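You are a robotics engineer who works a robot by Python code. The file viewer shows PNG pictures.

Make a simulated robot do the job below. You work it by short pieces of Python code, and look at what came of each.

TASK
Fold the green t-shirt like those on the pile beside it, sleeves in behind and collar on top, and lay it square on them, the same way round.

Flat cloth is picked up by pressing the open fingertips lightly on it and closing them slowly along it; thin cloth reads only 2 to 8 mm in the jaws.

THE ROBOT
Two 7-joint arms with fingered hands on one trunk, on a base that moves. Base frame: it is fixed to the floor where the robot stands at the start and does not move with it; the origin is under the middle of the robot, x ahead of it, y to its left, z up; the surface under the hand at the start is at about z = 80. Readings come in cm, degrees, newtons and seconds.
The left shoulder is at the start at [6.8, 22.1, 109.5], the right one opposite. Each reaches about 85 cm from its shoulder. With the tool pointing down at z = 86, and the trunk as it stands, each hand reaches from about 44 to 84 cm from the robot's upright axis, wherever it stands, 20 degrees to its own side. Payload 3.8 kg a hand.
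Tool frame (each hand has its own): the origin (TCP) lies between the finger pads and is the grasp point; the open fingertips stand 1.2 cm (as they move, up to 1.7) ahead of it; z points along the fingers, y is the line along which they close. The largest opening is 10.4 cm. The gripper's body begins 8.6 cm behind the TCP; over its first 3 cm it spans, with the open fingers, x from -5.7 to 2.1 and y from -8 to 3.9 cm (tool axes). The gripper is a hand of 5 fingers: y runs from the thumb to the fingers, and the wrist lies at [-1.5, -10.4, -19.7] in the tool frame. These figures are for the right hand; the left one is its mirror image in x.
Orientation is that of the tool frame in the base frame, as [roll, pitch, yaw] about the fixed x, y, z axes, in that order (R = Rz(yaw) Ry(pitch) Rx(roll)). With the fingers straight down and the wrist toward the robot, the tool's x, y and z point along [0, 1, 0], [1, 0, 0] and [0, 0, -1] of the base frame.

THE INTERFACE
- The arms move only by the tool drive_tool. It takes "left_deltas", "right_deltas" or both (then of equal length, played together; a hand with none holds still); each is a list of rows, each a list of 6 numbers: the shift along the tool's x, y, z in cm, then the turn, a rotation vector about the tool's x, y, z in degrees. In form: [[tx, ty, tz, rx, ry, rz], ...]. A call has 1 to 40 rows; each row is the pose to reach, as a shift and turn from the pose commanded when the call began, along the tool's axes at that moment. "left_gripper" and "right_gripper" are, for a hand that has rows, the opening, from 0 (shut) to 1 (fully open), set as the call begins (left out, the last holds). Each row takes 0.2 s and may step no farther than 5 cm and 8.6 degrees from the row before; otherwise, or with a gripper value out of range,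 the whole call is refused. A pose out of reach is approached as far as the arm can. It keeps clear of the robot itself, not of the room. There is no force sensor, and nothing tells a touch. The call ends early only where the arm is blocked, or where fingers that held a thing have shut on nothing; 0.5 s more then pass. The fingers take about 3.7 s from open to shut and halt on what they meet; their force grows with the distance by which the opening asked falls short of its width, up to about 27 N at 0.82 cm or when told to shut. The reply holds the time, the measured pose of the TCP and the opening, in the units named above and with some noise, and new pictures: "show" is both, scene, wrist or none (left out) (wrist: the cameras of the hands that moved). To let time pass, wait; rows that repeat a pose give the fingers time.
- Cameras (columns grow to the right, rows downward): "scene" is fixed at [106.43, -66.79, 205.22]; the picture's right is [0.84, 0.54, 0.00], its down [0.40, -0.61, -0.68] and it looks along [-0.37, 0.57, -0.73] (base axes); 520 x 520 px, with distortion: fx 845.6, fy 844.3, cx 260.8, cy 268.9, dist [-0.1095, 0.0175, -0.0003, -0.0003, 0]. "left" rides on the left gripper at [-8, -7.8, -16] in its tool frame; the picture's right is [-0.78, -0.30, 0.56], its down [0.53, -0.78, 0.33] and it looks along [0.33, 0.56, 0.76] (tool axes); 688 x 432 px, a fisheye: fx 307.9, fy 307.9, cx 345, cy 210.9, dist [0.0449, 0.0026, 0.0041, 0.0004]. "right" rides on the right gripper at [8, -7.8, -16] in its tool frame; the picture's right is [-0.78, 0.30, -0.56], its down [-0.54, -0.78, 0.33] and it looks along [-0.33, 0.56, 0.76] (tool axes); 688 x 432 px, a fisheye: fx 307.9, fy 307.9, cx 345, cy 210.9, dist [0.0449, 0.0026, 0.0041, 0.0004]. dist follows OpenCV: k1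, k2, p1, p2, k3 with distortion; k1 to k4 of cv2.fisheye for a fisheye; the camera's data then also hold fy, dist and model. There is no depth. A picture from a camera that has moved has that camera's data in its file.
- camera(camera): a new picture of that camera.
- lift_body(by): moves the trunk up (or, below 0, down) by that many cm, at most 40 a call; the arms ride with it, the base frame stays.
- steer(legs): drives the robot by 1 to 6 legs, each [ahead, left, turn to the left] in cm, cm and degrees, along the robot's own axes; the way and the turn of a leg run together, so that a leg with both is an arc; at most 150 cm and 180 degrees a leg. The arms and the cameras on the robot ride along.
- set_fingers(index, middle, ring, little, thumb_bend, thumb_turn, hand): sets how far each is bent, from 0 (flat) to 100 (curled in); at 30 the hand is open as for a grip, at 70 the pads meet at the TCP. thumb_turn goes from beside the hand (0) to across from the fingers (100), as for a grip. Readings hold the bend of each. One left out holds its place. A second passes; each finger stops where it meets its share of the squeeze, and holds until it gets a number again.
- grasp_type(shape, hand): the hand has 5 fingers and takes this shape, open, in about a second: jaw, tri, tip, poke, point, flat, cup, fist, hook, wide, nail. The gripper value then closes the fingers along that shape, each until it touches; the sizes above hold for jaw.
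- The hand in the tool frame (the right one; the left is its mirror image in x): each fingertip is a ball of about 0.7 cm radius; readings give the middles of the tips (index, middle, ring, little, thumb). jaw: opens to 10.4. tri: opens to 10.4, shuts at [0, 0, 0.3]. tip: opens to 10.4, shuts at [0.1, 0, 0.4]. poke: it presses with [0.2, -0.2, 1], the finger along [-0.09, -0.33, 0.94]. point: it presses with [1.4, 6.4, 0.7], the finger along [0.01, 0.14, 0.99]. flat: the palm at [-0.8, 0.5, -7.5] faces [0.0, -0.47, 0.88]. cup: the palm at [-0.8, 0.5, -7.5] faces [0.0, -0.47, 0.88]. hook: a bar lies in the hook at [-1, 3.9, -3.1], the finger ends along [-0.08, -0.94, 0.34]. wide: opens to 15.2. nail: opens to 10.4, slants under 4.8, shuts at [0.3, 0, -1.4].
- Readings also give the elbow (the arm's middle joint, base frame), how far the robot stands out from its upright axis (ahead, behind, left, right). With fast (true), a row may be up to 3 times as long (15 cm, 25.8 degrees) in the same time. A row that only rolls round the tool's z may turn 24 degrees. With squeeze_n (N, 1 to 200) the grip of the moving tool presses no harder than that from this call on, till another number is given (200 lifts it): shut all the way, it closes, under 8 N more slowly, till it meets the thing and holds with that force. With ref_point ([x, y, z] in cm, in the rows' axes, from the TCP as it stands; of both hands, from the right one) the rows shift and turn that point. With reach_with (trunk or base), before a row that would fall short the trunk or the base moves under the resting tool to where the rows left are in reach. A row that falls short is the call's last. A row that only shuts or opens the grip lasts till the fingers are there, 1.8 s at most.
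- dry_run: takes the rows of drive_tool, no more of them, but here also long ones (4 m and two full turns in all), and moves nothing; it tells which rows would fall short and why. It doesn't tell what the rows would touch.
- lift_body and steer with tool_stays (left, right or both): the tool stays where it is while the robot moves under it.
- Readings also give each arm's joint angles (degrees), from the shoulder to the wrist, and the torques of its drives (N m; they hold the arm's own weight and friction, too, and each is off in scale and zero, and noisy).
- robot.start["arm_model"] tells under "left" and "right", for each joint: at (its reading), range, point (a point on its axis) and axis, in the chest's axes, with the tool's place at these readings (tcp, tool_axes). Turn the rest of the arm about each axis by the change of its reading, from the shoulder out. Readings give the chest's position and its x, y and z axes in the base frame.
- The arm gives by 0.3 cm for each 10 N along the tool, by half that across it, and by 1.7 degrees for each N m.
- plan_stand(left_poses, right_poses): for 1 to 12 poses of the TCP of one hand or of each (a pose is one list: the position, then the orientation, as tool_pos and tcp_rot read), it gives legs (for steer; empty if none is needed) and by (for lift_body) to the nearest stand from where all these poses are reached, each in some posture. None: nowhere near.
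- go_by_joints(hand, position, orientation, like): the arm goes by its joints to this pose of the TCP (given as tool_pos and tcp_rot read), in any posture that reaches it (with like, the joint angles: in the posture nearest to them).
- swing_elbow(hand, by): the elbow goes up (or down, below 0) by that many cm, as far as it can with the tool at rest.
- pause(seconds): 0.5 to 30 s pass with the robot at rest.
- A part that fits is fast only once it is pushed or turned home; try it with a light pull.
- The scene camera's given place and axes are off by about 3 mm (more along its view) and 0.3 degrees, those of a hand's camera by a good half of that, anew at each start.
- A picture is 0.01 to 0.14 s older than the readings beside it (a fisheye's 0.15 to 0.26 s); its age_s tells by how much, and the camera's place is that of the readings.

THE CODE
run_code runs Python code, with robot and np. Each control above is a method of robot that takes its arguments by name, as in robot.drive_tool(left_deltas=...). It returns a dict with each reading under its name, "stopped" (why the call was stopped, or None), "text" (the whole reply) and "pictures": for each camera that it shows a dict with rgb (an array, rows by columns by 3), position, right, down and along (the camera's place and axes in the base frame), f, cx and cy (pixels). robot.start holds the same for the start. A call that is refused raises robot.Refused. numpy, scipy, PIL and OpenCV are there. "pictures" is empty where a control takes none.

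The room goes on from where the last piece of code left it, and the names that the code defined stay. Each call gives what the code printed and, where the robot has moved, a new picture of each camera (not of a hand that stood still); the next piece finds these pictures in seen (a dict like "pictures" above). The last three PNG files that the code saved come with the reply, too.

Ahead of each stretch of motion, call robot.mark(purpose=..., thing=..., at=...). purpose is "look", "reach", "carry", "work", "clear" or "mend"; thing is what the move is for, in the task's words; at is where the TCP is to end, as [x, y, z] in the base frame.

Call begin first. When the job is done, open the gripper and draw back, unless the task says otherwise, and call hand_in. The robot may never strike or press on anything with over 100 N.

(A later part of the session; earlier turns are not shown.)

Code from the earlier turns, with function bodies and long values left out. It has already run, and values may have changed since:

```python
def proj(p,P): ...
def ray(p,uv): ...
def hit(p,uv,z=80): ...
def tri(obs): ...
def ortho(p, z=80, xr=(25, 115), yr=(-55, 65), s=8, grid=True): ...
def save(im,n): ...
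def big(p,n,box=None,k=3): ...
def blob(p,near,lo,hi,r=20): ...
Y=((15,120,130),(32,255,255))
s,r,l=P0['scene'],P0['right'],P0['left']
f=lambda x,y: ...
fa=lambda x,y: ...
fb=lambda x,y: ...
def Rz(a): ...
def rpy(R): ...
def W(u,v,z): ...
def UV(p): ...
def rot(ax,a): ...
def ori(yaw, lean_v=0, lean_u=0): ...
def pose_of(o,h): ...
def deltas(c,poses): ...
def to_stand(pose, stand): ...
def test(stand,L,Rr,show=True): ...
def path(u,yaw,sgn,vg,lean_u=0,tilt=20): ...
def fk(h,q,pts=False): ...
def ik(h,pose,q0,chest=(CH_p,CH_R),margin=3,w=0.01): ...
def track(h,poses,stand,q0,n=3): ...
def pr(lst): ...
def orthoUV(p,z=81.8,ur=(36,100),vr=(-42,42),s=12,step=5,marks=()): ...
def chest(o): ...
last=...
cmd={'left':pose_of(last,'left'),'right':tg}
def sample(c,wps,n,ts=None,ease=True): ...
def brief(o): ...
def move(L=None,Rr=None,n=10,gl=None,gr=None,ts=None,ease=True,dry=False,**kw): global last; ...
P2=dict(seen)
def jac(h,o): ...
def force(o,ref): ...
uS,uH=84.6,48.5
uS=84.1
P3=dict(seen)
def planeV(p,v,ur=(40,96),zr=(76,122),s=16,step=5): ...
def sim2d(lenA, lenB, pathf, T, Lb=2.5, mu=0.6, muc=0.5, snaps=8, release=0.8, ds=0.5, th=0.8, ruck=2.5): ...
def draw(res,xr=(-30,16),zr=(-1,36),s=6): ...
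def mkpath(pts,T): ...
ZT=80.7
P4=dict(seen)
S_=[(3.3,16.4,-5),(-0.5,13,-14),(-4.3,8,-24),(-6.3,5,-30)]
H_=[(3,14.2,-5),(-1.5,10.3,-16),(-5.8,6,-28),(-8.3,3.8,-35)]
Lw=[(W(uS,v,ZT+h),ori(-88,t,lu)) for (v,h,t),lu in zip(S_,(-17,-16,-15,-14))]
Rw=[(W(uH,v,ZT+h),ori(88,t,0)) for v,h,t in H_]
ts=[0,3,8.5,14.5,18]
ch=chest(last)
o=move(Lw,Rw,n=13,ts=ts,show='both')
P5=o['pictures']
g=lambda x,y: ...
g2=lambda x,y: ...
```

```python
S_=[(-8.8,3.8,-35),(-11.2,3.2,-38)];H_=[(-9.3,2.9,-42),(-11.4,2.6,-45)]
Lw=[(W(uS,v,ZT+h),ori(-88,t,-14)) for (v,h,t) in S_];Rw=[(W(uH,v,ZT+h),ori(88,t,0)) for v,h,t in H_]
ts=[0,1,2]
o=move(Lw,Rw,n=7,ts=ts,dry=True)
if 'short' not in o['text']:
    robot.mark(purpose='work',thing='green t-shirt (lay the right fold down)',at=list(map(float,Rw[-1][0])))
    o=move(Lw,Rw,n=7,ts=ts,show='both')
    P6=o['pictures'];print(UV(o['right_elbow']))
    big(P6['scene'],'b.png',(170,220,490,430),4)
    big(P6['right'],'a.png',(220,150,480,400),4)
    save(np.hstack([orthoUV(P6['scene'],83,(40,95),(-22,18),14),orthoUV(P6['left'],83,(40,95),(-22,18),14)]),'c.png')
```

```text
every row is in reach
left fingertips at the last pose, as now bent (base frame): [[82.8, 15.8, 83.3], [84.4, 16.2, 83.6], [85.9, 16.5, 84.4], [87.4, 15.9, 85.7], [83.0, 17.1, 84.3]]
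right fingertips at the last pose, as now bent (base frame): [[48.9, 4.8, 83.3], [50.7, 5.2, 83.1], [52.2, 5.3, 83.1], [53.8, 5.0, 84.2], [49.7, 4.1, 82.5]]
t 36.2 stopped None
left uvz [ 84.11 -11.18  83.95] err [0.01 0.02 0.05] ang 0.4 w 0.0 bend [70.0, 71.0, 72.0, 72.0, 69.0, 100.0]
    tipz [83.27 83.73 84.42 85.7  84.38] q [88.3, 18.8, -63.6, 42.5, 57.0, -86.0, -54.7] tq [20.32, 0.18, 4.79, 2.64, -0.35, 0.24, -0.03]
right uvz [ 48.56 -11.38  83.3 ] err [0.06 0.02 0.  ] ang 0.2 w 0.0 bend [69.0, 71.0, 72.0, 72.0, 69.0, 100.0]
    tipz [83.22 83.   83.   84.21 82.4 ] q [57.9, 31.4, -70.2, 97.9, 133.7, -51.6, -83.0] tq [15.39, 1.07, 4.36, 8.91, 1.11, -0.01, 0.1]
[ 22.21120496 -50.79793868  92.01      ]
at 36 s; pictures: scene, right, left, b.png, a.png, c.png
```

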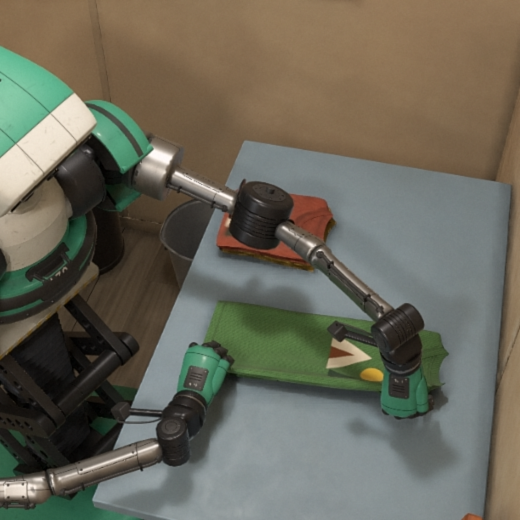

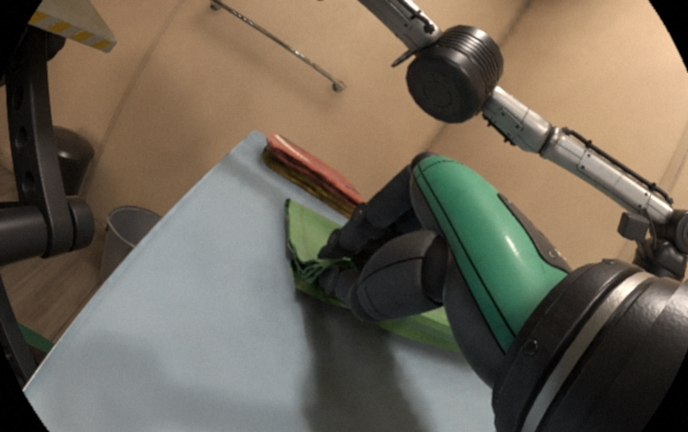

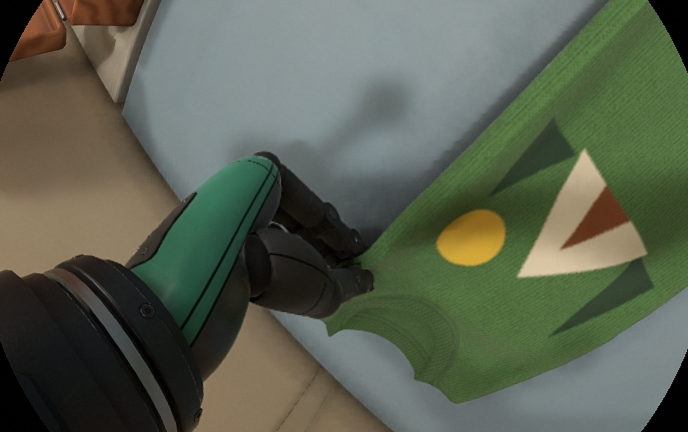

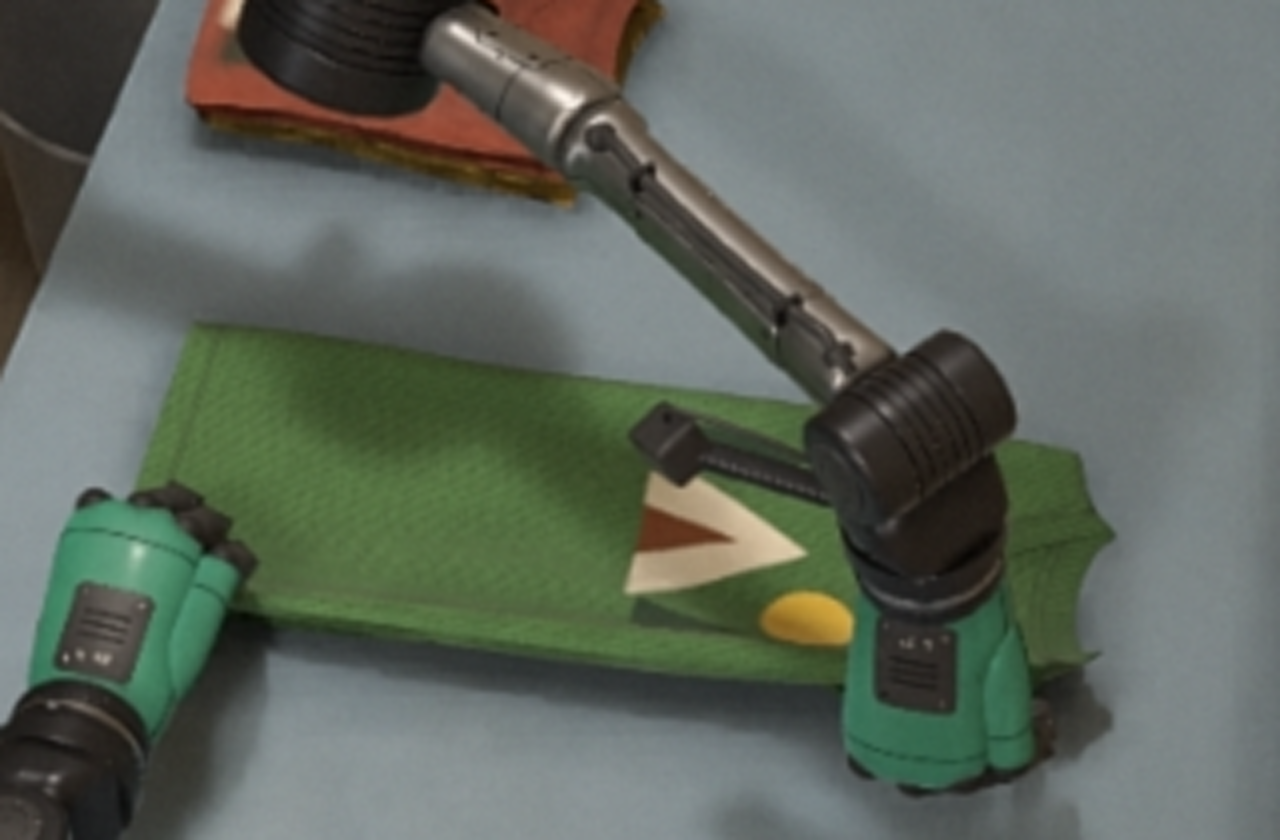

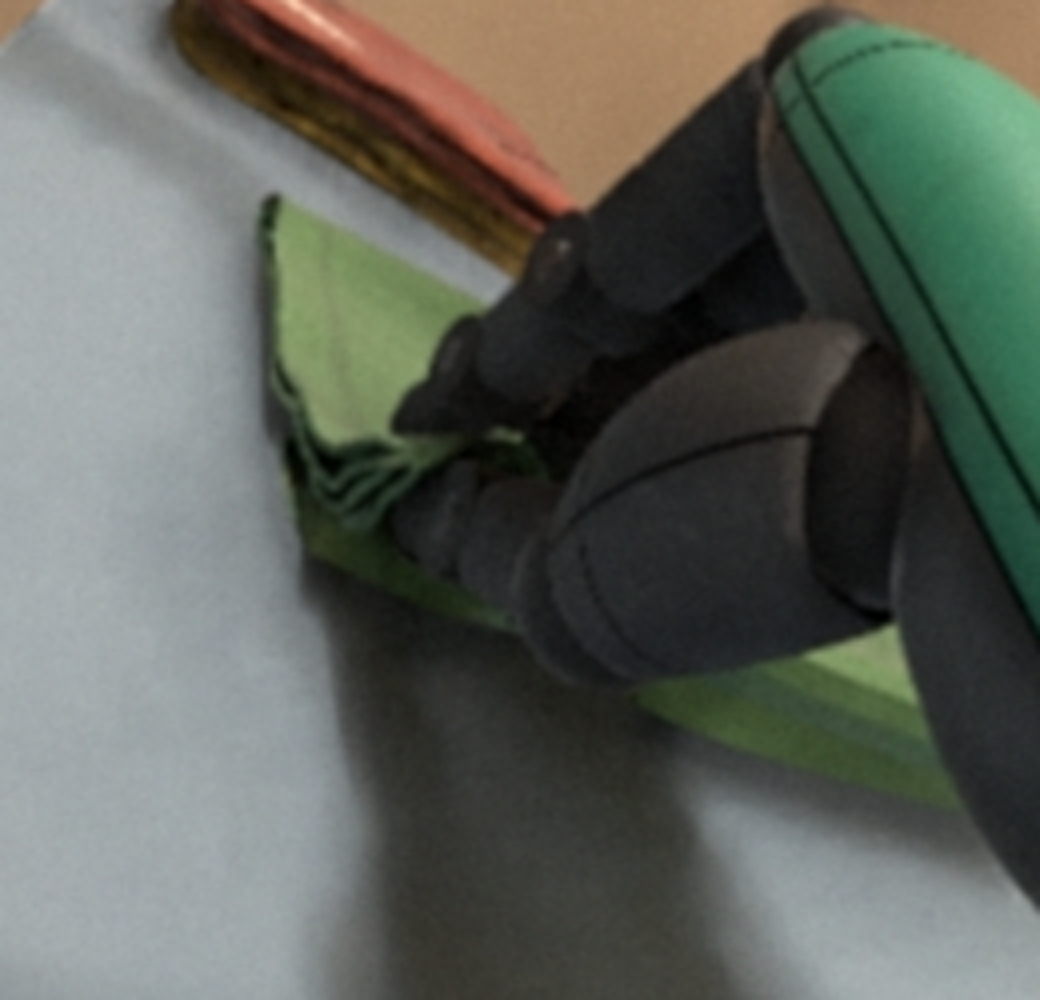

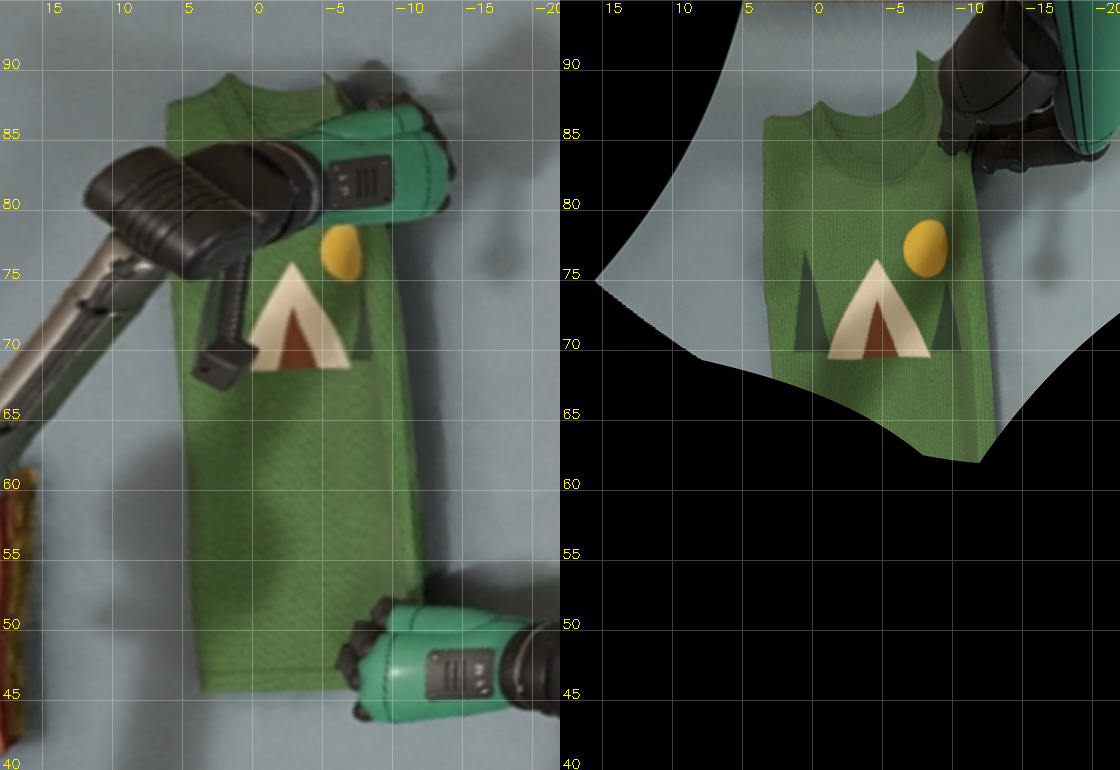

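```python
Lw=[(W(uS,-12.6,ZT+2.9),ori(-88,-40,-14))];Rw=[(W(uH,-12.6,ZT+2.5),ori(88,-45,0))]
o=move(Lw,Rw,n=3,ease=False)
Lw=[(W(uS,-12.8,ZT+3.0),ori(-88,-40,-14)),(W(uS-0.3,-16.5,ZT+5.5),ori(-88,-38,-14)),(W(uS-2,-18,ZT+12),ori(-80,-22,-14))]
Rw=[(W(uH,-12.8,ZT+2.7),ori(88,-45,0)),(W(uH,-17,ZT+5),ori(88,-42,0)),(W(uH+2,-19.5,ZT+12),ori(80,-24,0))]
ts=[0,0.7,1.7,2.6]
d=move(Lw,Rw,n=13,ts=ts,ease=False,dry=True)
if 'short' not in d['text']:
    robot.mark(purpose='clear',thing='green t-shirt',at=list(map(float,Rw[-1][0])))
    o=move(Lw,Rw,n=13,ts=ts,ease=False,gl=0.45,gr=0.45,show='both')
    P7=o['pictures']
    big(P7['scene'],'b.png',(170,220,490,430),4)
    big(P7['right'],'a.png',(200,100,480,400),4)
    save(np.hstack([orthoUV(P7['scene'],83,(40,95),(-22,18),12),orthoUV(P7['left'],83,(40,95),(-22,18),12),orthoUV(P7['right'],83,(40,95),(-22,18),12)]),'c.png')
```

```text
t 37.4 stopped None
left uvz [ 84.05 -12.59  83.61] err [-0.05  0.01  0.01] ang 0.4 w 0.0 bend [70.0, 71.0, 72.0, 72.0, 69.0, 100.0]
    tipz [82.93 83.4  84.07 85.31 84.08] q [89.6, 14.1, -64.7, 36.2, 55.7, -85.4, -56.0] tq [20.0, 0.51, 4.35, 3.16, -0.29, 0.32, 0.07]
right uvz [ 48.51 -12.62  83.12] err [ 0.01 -0.02 -0.08] ang 0.2 w 0.0 bend [69.0, 71.0, 72.0, 72.0, 69.0, 100.0]
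    tipz [83.04 82.82 82.82 84.03 82.22] q [57.4, 32.7, -69.2, 97.7, 134.3, -53.1, -83.7] tq [14.77, 2.46, 4.05, 8.35, 1.17, -0.12, 0.01]
every row is in reach
left fingertips at the last pose, as now bent (base frame): [[83.2, 8.5, 92.1], [84.6, 9.2, 92.6], [86.0, 9.9, 93.4], [87.3, 9.8, 95.0], [83.1, 10.0, 92.8]]
right fingertips at the last pose, as now bent (base frame): [[53.3, -2.1, 92.5], [55.3, -2.1, 92.3], [56.7, -2.2, 92.4], [58.3, -2.2, 93.6], [54.1, -3.3, 92.1]]
t 41.5 stopped None
left uvz [ 82.05 -17.97  92.71] err [-0.05  0.03  0.01] ang 0.4 w 4.72 bend [52.0, 52.0, 52.0, 52.0, 52.0, 100.0]
    tipz [91.12 91.75 92.36 93.85 93.51] q [90.5, 23.1, -57.2, 58.0, 62.1, -84.7, -38.0] tq [19.73, 0.08, 6.28, 3.0, -0.12, 0.62, 0.05]
right uvz [ 50.54 -19.5   92.64] err [ 0.04  0.   -0.06] ang 0.2 w 4.77 bend [52.0, 52.0, 52.0, 52.0, 52.0, 100.0]
    tipz [93.6  93.44 93.69 94.79 91.14] q [82.5, 41.2, -73.0, 107.0, 123.6, -55.6, -50.4] tq [17.17, 2.89, 5.09, 5.0, 0.74, 0.66, 0.04]
at 41 s; pictures: scene, right, left, b.png, a.png, c.png
```

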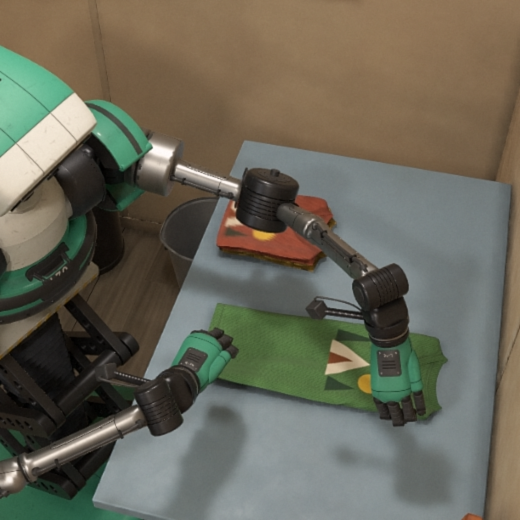

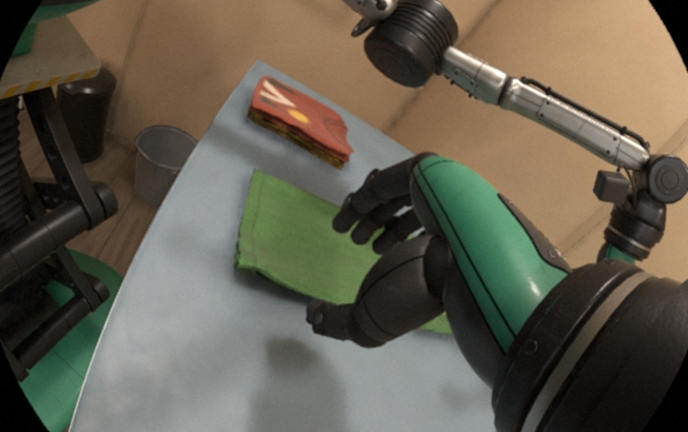

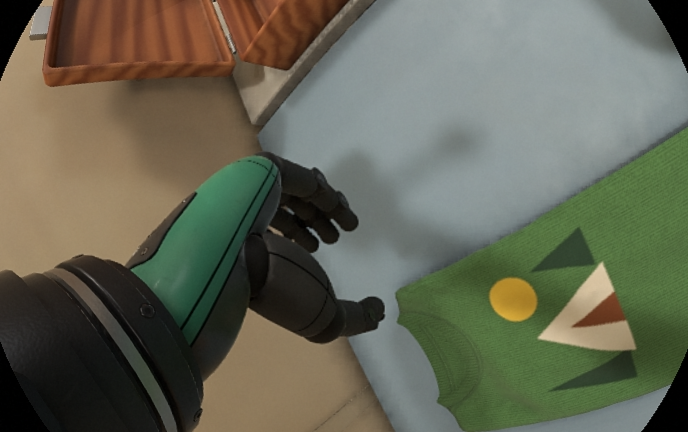

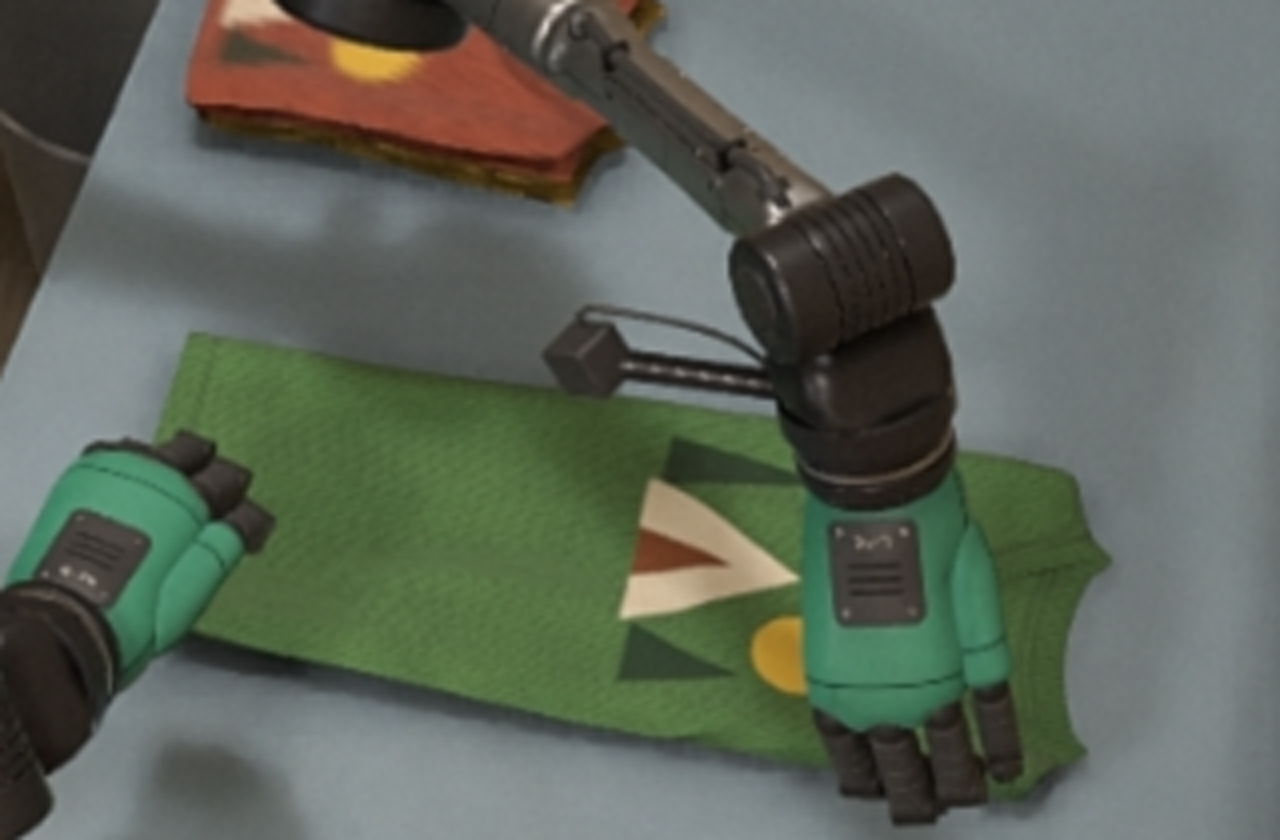

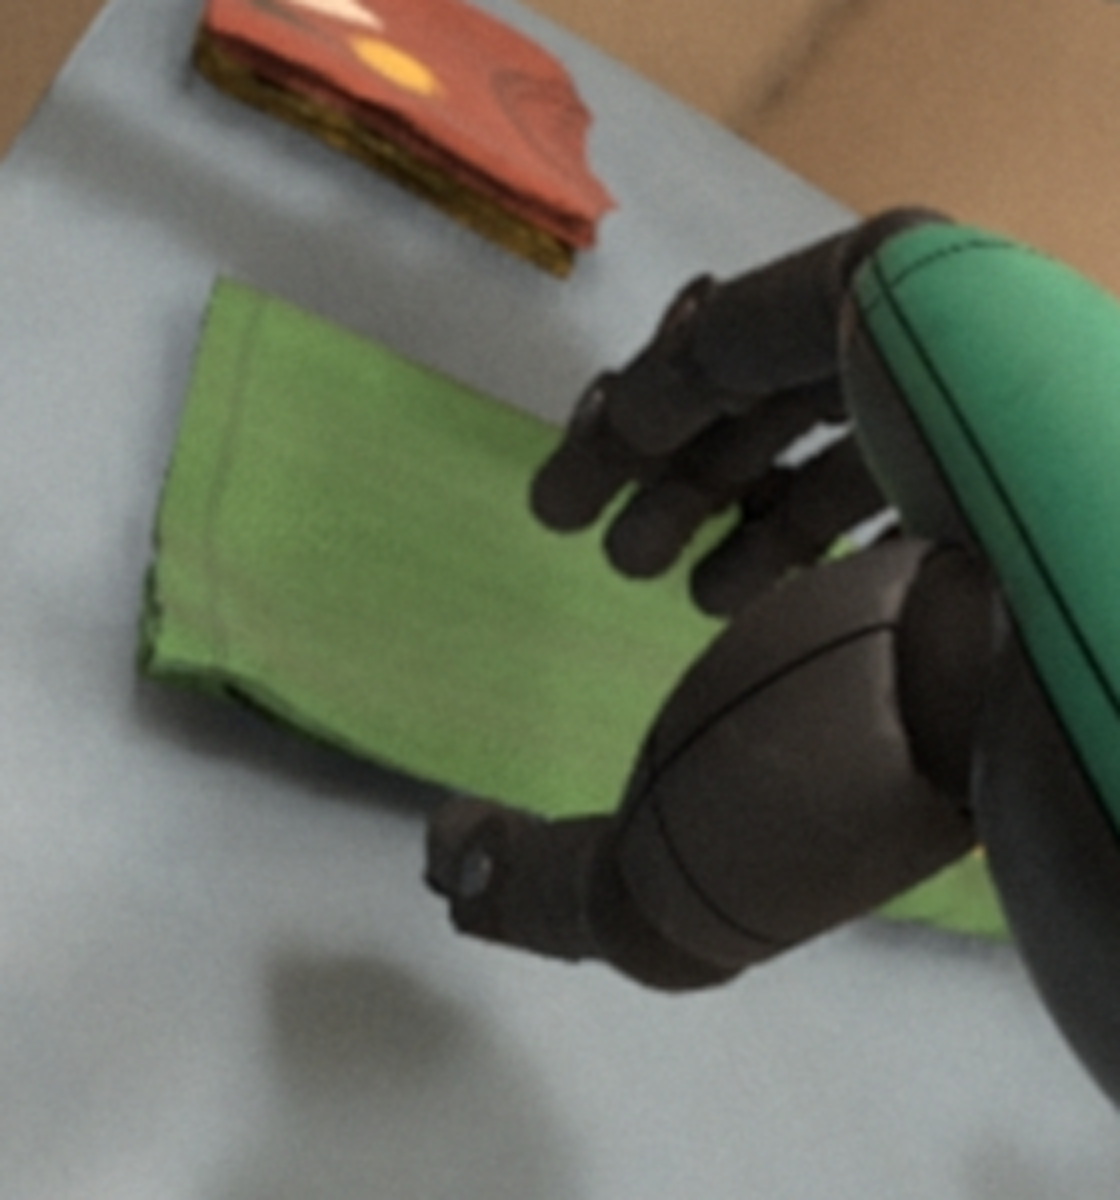

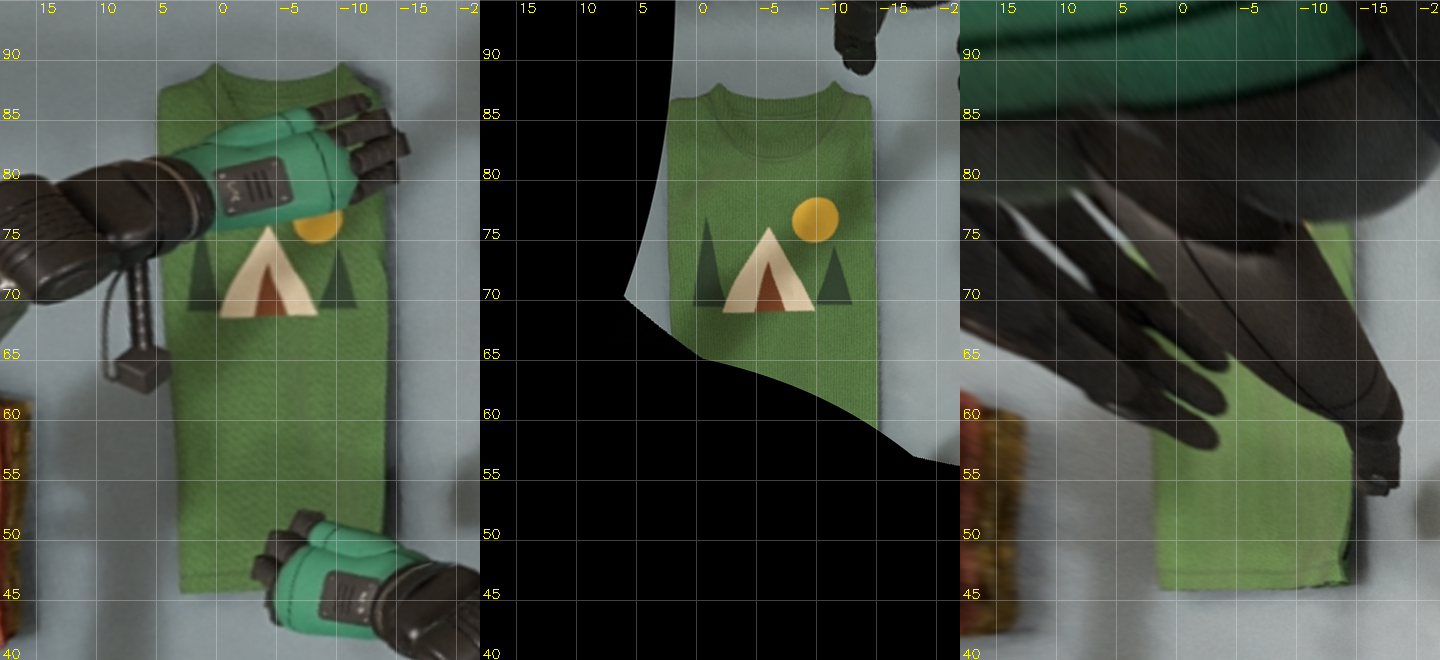

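```python
big(P4['right'],'a.png',(0,0,400,300),3)
big(P7['right'],'b.png',(0,0,400,300),3)
big(P3['right'],'c.png',(100,0,450,230),3)
```

```text
at 41 s; pictures: a.png, b.png, c.png
```

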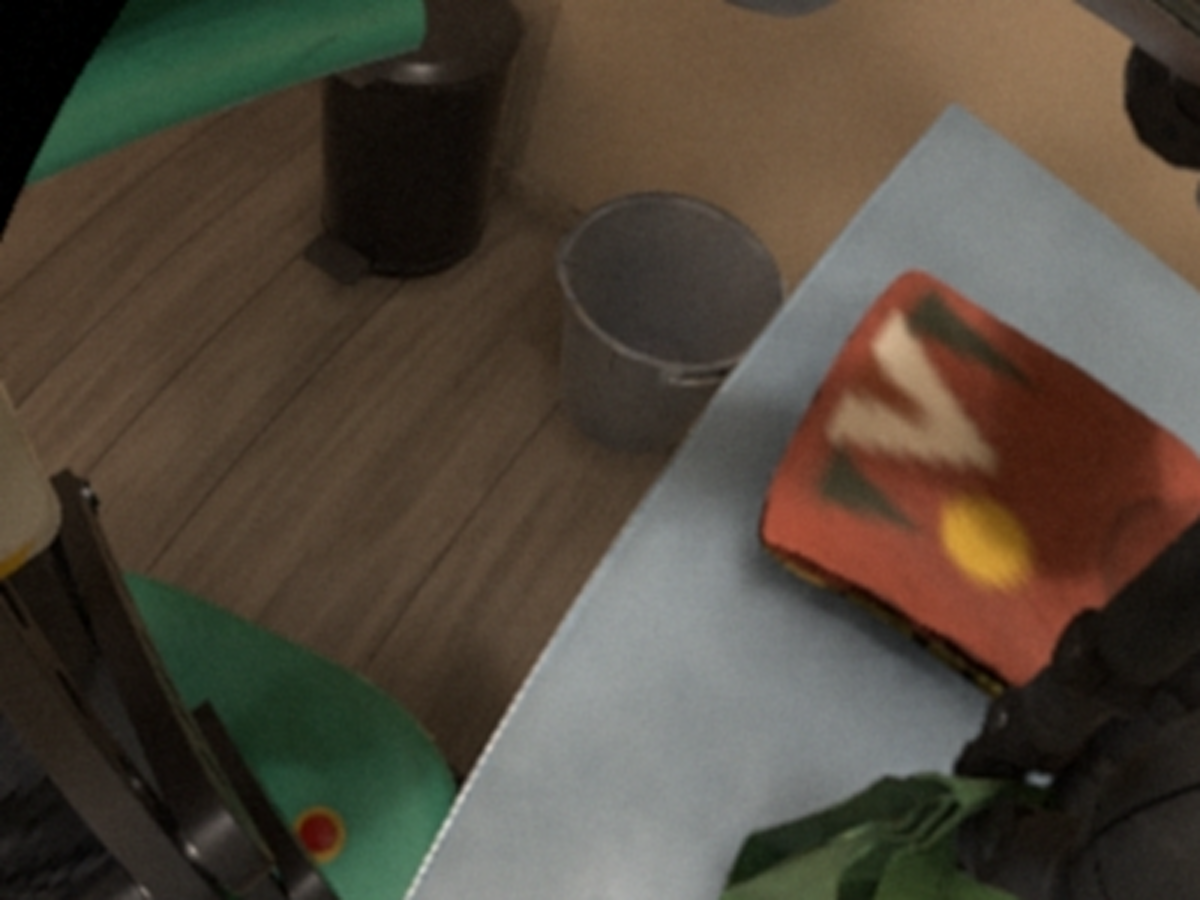

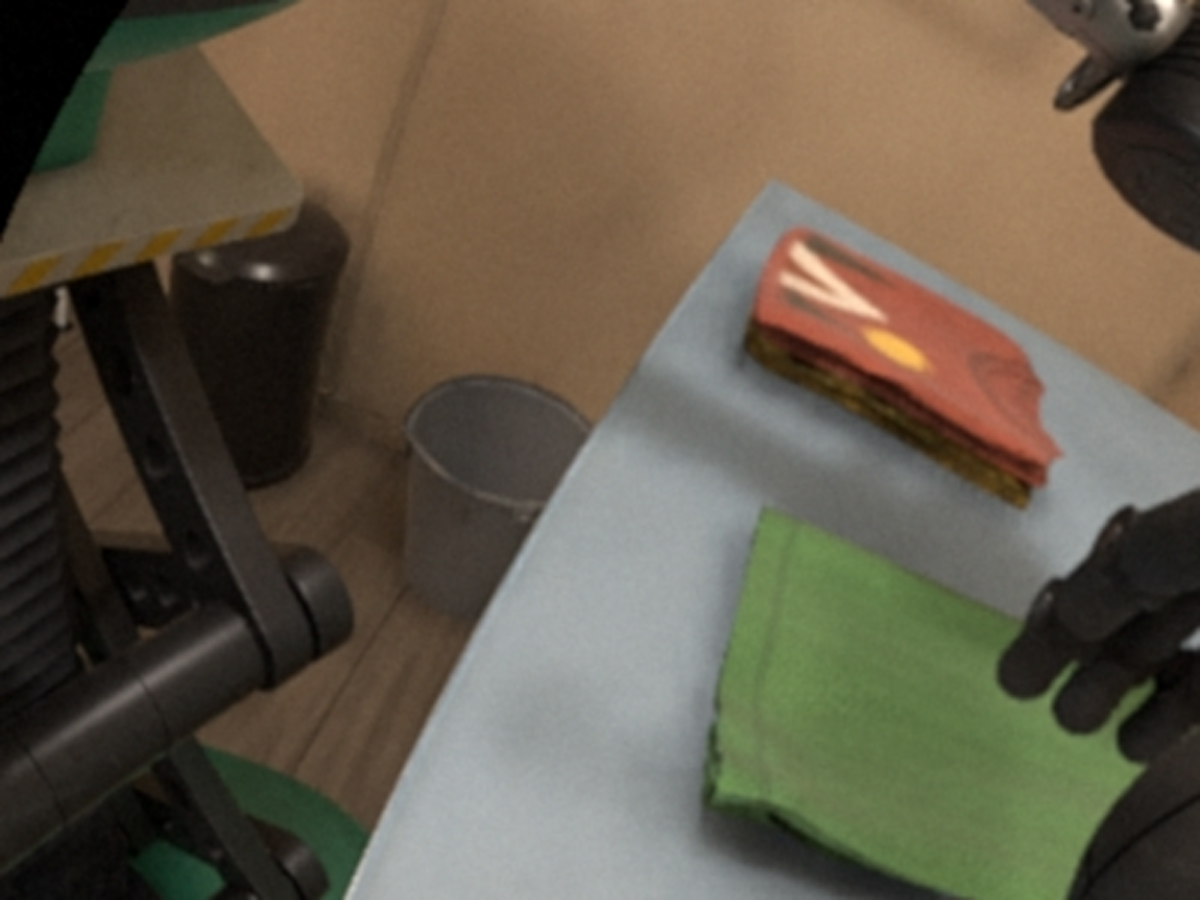

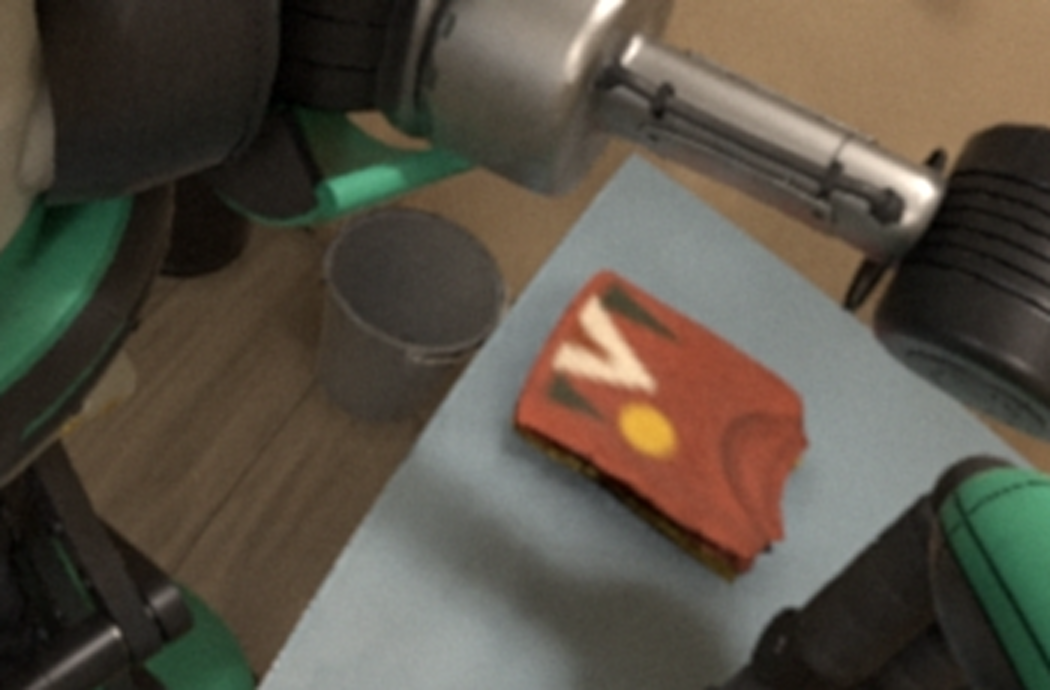

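```python
pr4=P4['right'];t3=lambda x,y:(x/3,y/3)
print('wall/floor',UV(hit(pr4,t3(520,195),0)).round(),UV(hit(P7['right'],t3(370,420),0)).round())
print('bucket foot',UV(hit(pr4,t3(630,450),0)).round(),'bin foot',UV(hit(pr4,t3(400,277),0)).round(),'pedal',UV(hit(pr4,t3(335,260),2)).round())
print('tab corner',UV(tri([(pr4,t3(953,102)),(s,(244,141)),(P7['right'],t3(773,181))])[0]))
# pile: red sun from all hand pictures
obs=[(l,blob(l,(465,356),*Y,r=22))]
for p,n in ((P4['right'],(328,181)),(P3['right'],(316,144)),(P7['right'],(299,116)),(P2['right'],(410,44))):
    obs.append((p,blob(p,n,(15,110,120),(32,255,255),r=14)))
X,res=tri(obs);print('red sun',UV(X).round(2),res)
save(np.hstack([orthoUV(p,86.6,(36,68),(10,38),15) for p in (P4['right'],P3['right'],l)]),'a.png')
# strip
obs=[(P7['left'],blob(P7['left'],(513,299),(15,120,90),(30,255,255),r=35))]
for z in (82,83,84): print(z,'sun',UV(hit(*obs[0],z)).round(1),'tent base',UV(hit(P7['left'],(626,325),z)).round(1),'colpk',UV(hit(P7['left'],(397,321),z)).round(1),UV(hit(P7['left'],(438,403),z)).round(1))
VC=-5.9;UM=67.0
for yaw,lean,b in ((0,15,7),(12,8,6.8),(15,10,6.6),(20,8,6.5),(25,5,6.5),(30,0,6.5)):
    Lw=[(W(72,0,94),ori(-45,5,-5)),(W(UM,VC+b,88),ori(-yaw,lean)),(W(UM,VC+b,82),ori(-yaw,lean))]
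    Rw=[(W(60,-17,93),ori(45,-12,0)),(W(UM,VC-b,88),ori(yaw,-lean)),(W(UM,VC-b,82),ori(yaw,-lean))]
    print(yaw,lean,b,robot.dry_run(left_deltas=deltas(cmd['left'],Lw),right_deltas=deltas(cmd['right'],Rw))['text'].split('\n')[0:1])
```

```text
wall/floor [-15.  96.   0.] [-9. 99.  0.]
bucket foot [25. 68.  0.] bin foot [-18.  71.  -0.] pedal [-26.  66.   2.]
tab corner [37.51813901 54.15587054 80.54262593]
red sun [50.38 20.35 84.91] [array([0.6, 3.5]), array([2.8, 2.1]), array([-0.4,  1.3]), array([ 0.1, -1. ]), array([-0.5,  0.1])]
82 sun [77.  -9.7 82. ] tent base [69.1 -3.9 82. ] colpk [ 88.9 -11.4  82. ] [88.8 -1.1 82. ]
83 sun [76.7 -9.9 83. ] tent base [69.2 -4.4 83. ] colpk [ 88.2 -11.6  83. ] [88.  -1.7 83. ]
84 sun [ 76.4 -10.2  84. ] tent base [69.2 -4.9 84. ] colpk [ 87.4 -11.8  84. ] [87.2 -2.4 84. ]
0 15 7 ['every row is in reach']
12 8 6.8 ['every row is in reach']
15 10 6.6 ['every row is in reach']
20 8 6.5 ['every row is in reach']
25 5 6.5 ['every row is in reach']
30 0 6.5 ['every row is in reach']
at 41 s; pictures: scene, a.png
```

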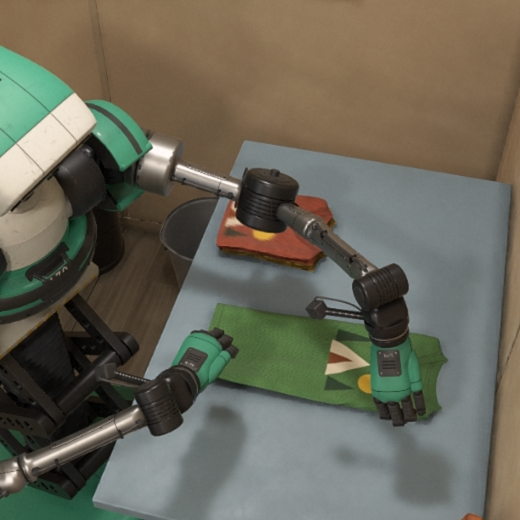

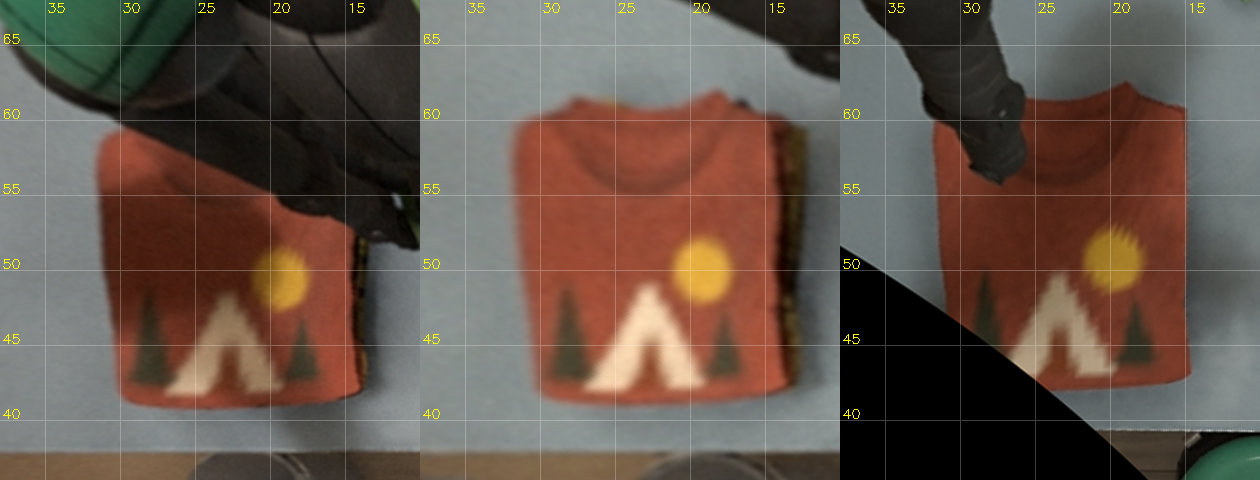

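```python
def bodypts(h,P):
    p,R=P;sg=1 if h=='right' else -1
    pts=[([8*sg,-7.8,-16.5],2.0),([4.5*sg,-7.8,-16],1.0),([-1.5*sg,-10.4,-19.7],4.5),([-1.5*sg,-6,-14],4.0),([-1.5*sg,-2,-9],4.5),([0,3,-2],1.5),([0,-4,-3],1.8),([0,0,0],1.5)]
    return [(p+R@np.array(a),r_) for a,r_ in pts]
def gap(PL,PR): return min(np.linalg.norm(a-b)-ra-rb for a,ra in bodypts('left',PL) for b,rb in bodypts('right',PR))
print('camera box check',proj(P7['scene'],P7['left']['position']),'box seen at',(170+585/4,220+358/4))
B=6.7;OL2=ori(-15,9);OR2=ori(15,-9)
Lw=[(W(73,-3,93),ori(-42,1,-6)),(W(UM,VC+B,87),OL2)]
Rw=[(W(61,-16.5,92),ori(42,-15,0)),(W(UM,VC-B,87),OR2)]
ts=[0,0.6,1]
print([round(gap(a,b),1) for a,b in zip(sample(cmd['left'],Lw,15,ts),sample(cmd['right'],Rw,15,ts))])
d=move(Lw,Rw,n=15,ts=ts,dry=True)
```

```text
camera box check [324.95448431 324.34878683] box seen at (316.25, 309.5)
[np.float64(13.7), np.float64(13.1), np.float64(12.7), np.float64(12.5), np.float64(12.4), np.float64(12.5), np.float64(12.7), np.float64(12.9), np.float64(12.2), np.float64(11.1), np.float64(10.0), np.float64(7.8), np.float64(5.9), np.float64(4.4), np.float64(3.3)]
every row is in reach
left fingertips at the last pose, as now bent (base frame): [[66.4, 21.5, 86.9], [66.2, 23.1, 86.7], [66.2, 24.8, 86.8], [66.3, 26.4, 87.7], [60.1, 21.7, 86.6]]
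right fingertips at the last pose, as now bent (base frame): [[69.8, 11.4, 86.8], [70.7, 10.0, 86.6], [71.6, 8.6, 86.7], [72.7, 7.3, 87.7], [64.9, 7.5, 86.6]]
at 41 s; pictures: scene
```

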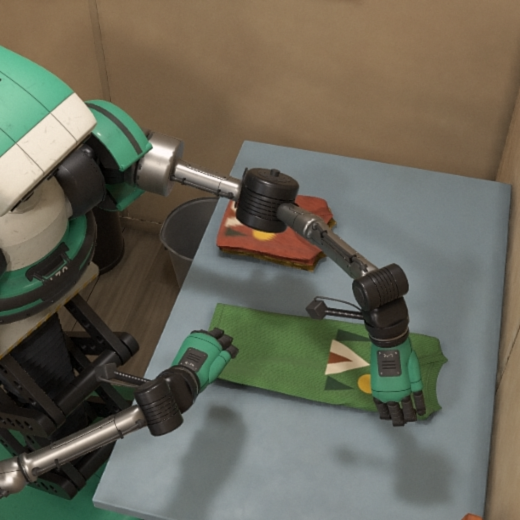

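```python
robot.mark(purpose='reach',thing='green t-shirt (both edges, at the half fold)',at=list(map(float,Rw[-1][0])))
o=move(Lw,Rw,n=15,ts=ts,gl=0.52,gr=0.52,show='both')
P8=o['pictures'];ref2=o
mk=[(UM,VC+B),(UM,VC-B)]
save(np.hstack([orthoUV(P8[k],82.8,(40,95),(-22,12),13,marks=mk) for k in ('scene','left','right')]),'c.png')
```

```text
t 45.0 stopped None
left uvz [66.93  0.79 86.99] err [-0.07 -0.01 -0.01] ang 0.2 w 5.3 bend [50.0, 49.0, 49.0, 49.0, 50.0, 100.0]
    tipz [86.79 86.54 86.72 87.71 86.58] q [44.2, 91.1, -39.9, 130.1, 57.6, -53.3, 61.1] tq [8.11, 7.24, 8.17, 0.37, -0.41, 0.48, 0.01]
right uvz [ 67.01 -12.52  86.99] err [ 0.01  0.08 -0.01] ang 0.3 w 5.26 bend [50.0, 50.0, 49.0, 49.0, 50.0, 100.0]
    tipz [86.8  86.62 86.74 87.65 86.51] q [106.0, 8.2, -101.1, 84.8, 70.5, -45.9, 53.3] tq [20.64, 2.74, 5.04, 1.45, -0.38, 0.63, 0.04]
at 45 s; pictures: scene, right, left, c.png
```

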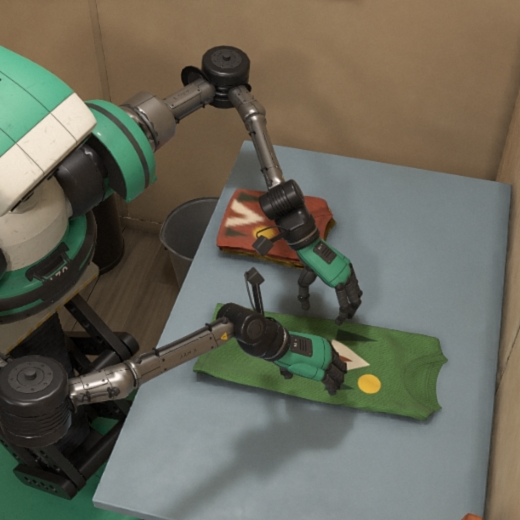

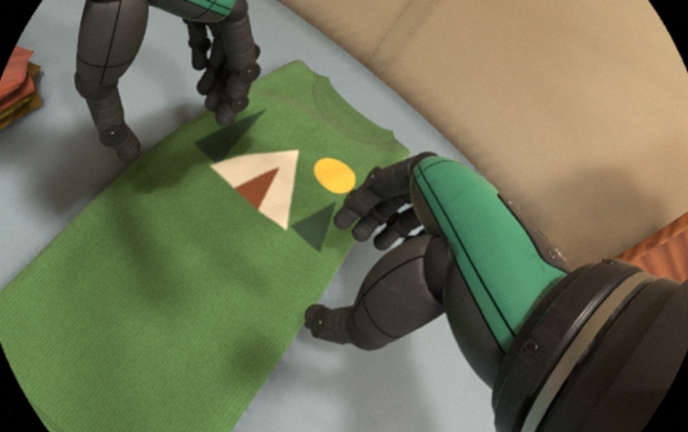

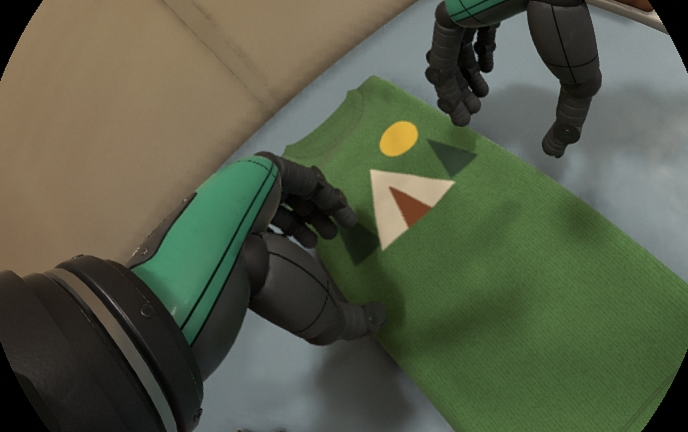

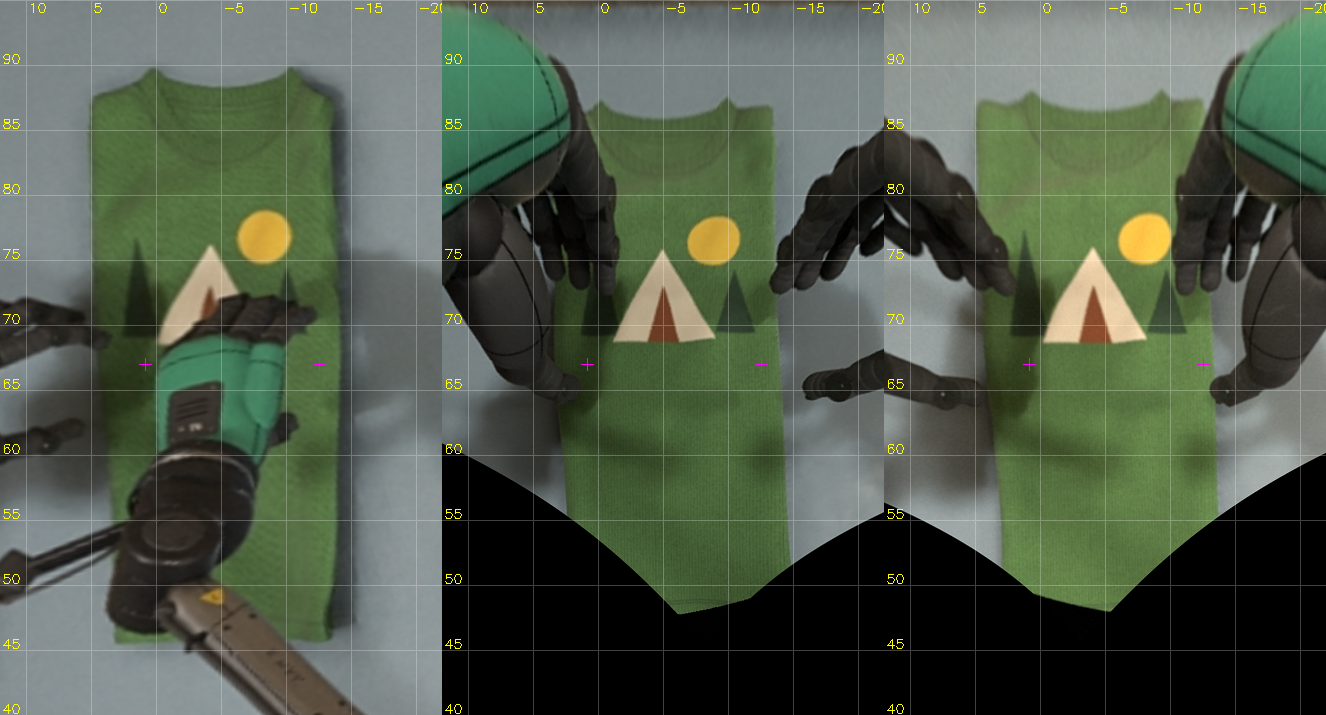

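```python
UM=66.6;vL,vR=1.3,-11.1
Lw=[(W(UM,vL,84.5),OL2),(W(UM,vL,81.75),OL2)];Rw=[(W(UM,vR,84.5),OR2),(W(UM,vR,81.75),OR2)]
robot.mark(purpose='reach',thing='green t-shirt (both edges, at the half fold)',at=list(map(float,Rw[-1][0])))
o=move(Lw,Rw,n=7,show='both');print(force(o,ref2))
```

```text
t 47.1 stopped None
left uvz [66.53  1.29 81.82] err [-0.07 -0.01  0.07] ang 0.2 w 5.3 bend [50.0, 49.0, 49.0, 49.0, 50.0, 100.0]
    tipz [81.61 81.37 81.55 82.54 81.41] q [39.3, 90.1, -44.5, 128.7, 47.9, -47.5, 65.8] tq [7.16, 8.35, 7.18, 1.43, -0.36, 0.34, 0.04]
right uvz [ 66.63 -11.09  81.95] err [0.03 0.01 0.2 ] ang 0.2 w 5.31 bend [50.0, 49.0, 49.0, 49.0, 50.0, 100.0]
    tipz [81.76 81.58 81.69 82.6  81.52] q [101.7, 5.3, -104.5, 82.8, 64.1, -42.5, 57.9] tq [18.0, 1.98, 3.35, 2.49, -0.2, 0.3, -0.04]
{'left': [2.4, -1.3, -1.1], 'right': [0.6, -0.9, 4.5]}
at 47 s; pictures: scene, right, left
```

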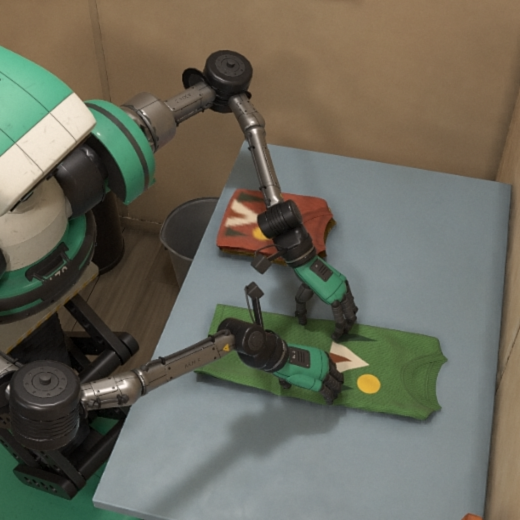

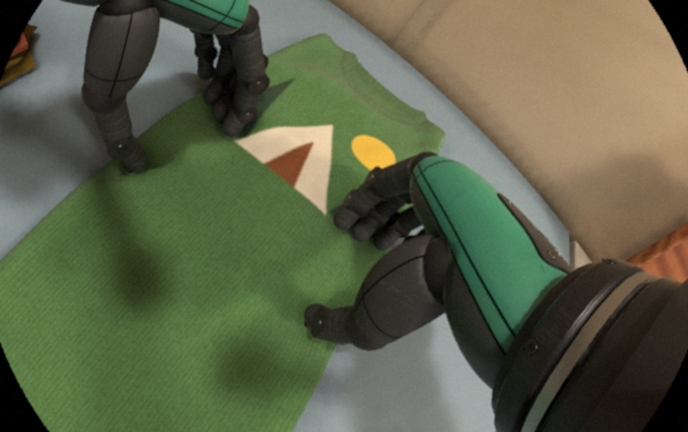

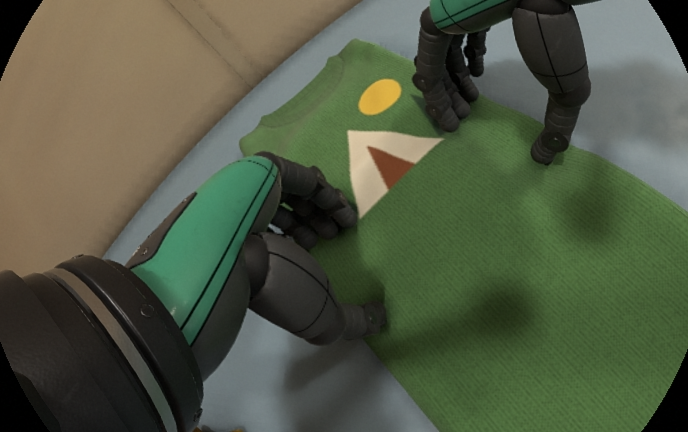

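```python
robot.mark(purpose='work',thing='green t-shirt (pinch the half fold)',at=list(map(float,W(UM,vR,81.7))))
Lw=[(W(UM,vL,81.5),OL2),(W(UM,vL,81.55),OL2)];Rw=[(W(UM,vR,81.7),OR2),(W(UM,vR,81.75),OR2)]
o=move(Lw,Rw,n=11,ts=[0,0.09,1],ease=False,gl=0,gr=0,show='both');print(force(o,ref2))
P9=o['pictures']
big(P9['right'],'a.png',(40,40,440,400),3)
big(P9['left'],'b.png',(250,40,650,400),3)
big(P9['scene'],'c.png',(170,250,470,440),4)
```

```text
t 49.8 stopped None
left uvz [66.47  1.18 81.85] err [-0.13 -0.12  0.3 ] ang 0.2 w 0.0 bend [68.0, 70.0, 71.0, 72.0, 70.0, 100.0]
    tipz [81.44 81.28 81.39 82.37 81.45] q [39.2, 90.0, -44.6, 128.8, 47.5, -47.3, 66.1] tq [4.98, 8.8, 5.65, 0.24, -0.52, -0.21, -0.03]
right uvz [ 66.52 -10.97  82.07] err [-0.08  0.13  0.32] ang 0.3 w 0.0 bend [68.0, 70.0, 71.0, 72.0, 70.0, 100.0]
    tipz [81.71 81.36 81.55 82.56 81.66] q [101.7, 5.3, -104.4, 82.8, 64.3, -42.5, 57.7] tq [16.57, 3.45, 2.78, 1.89, -0.07, -0.48, -0.1]
{'left': [0.3, -2.1, 3.9], 'right': [2.8, 2.2, 5.0]}
at 50 s; pictures: scene, right, left, a.png, b.png, c.png
```

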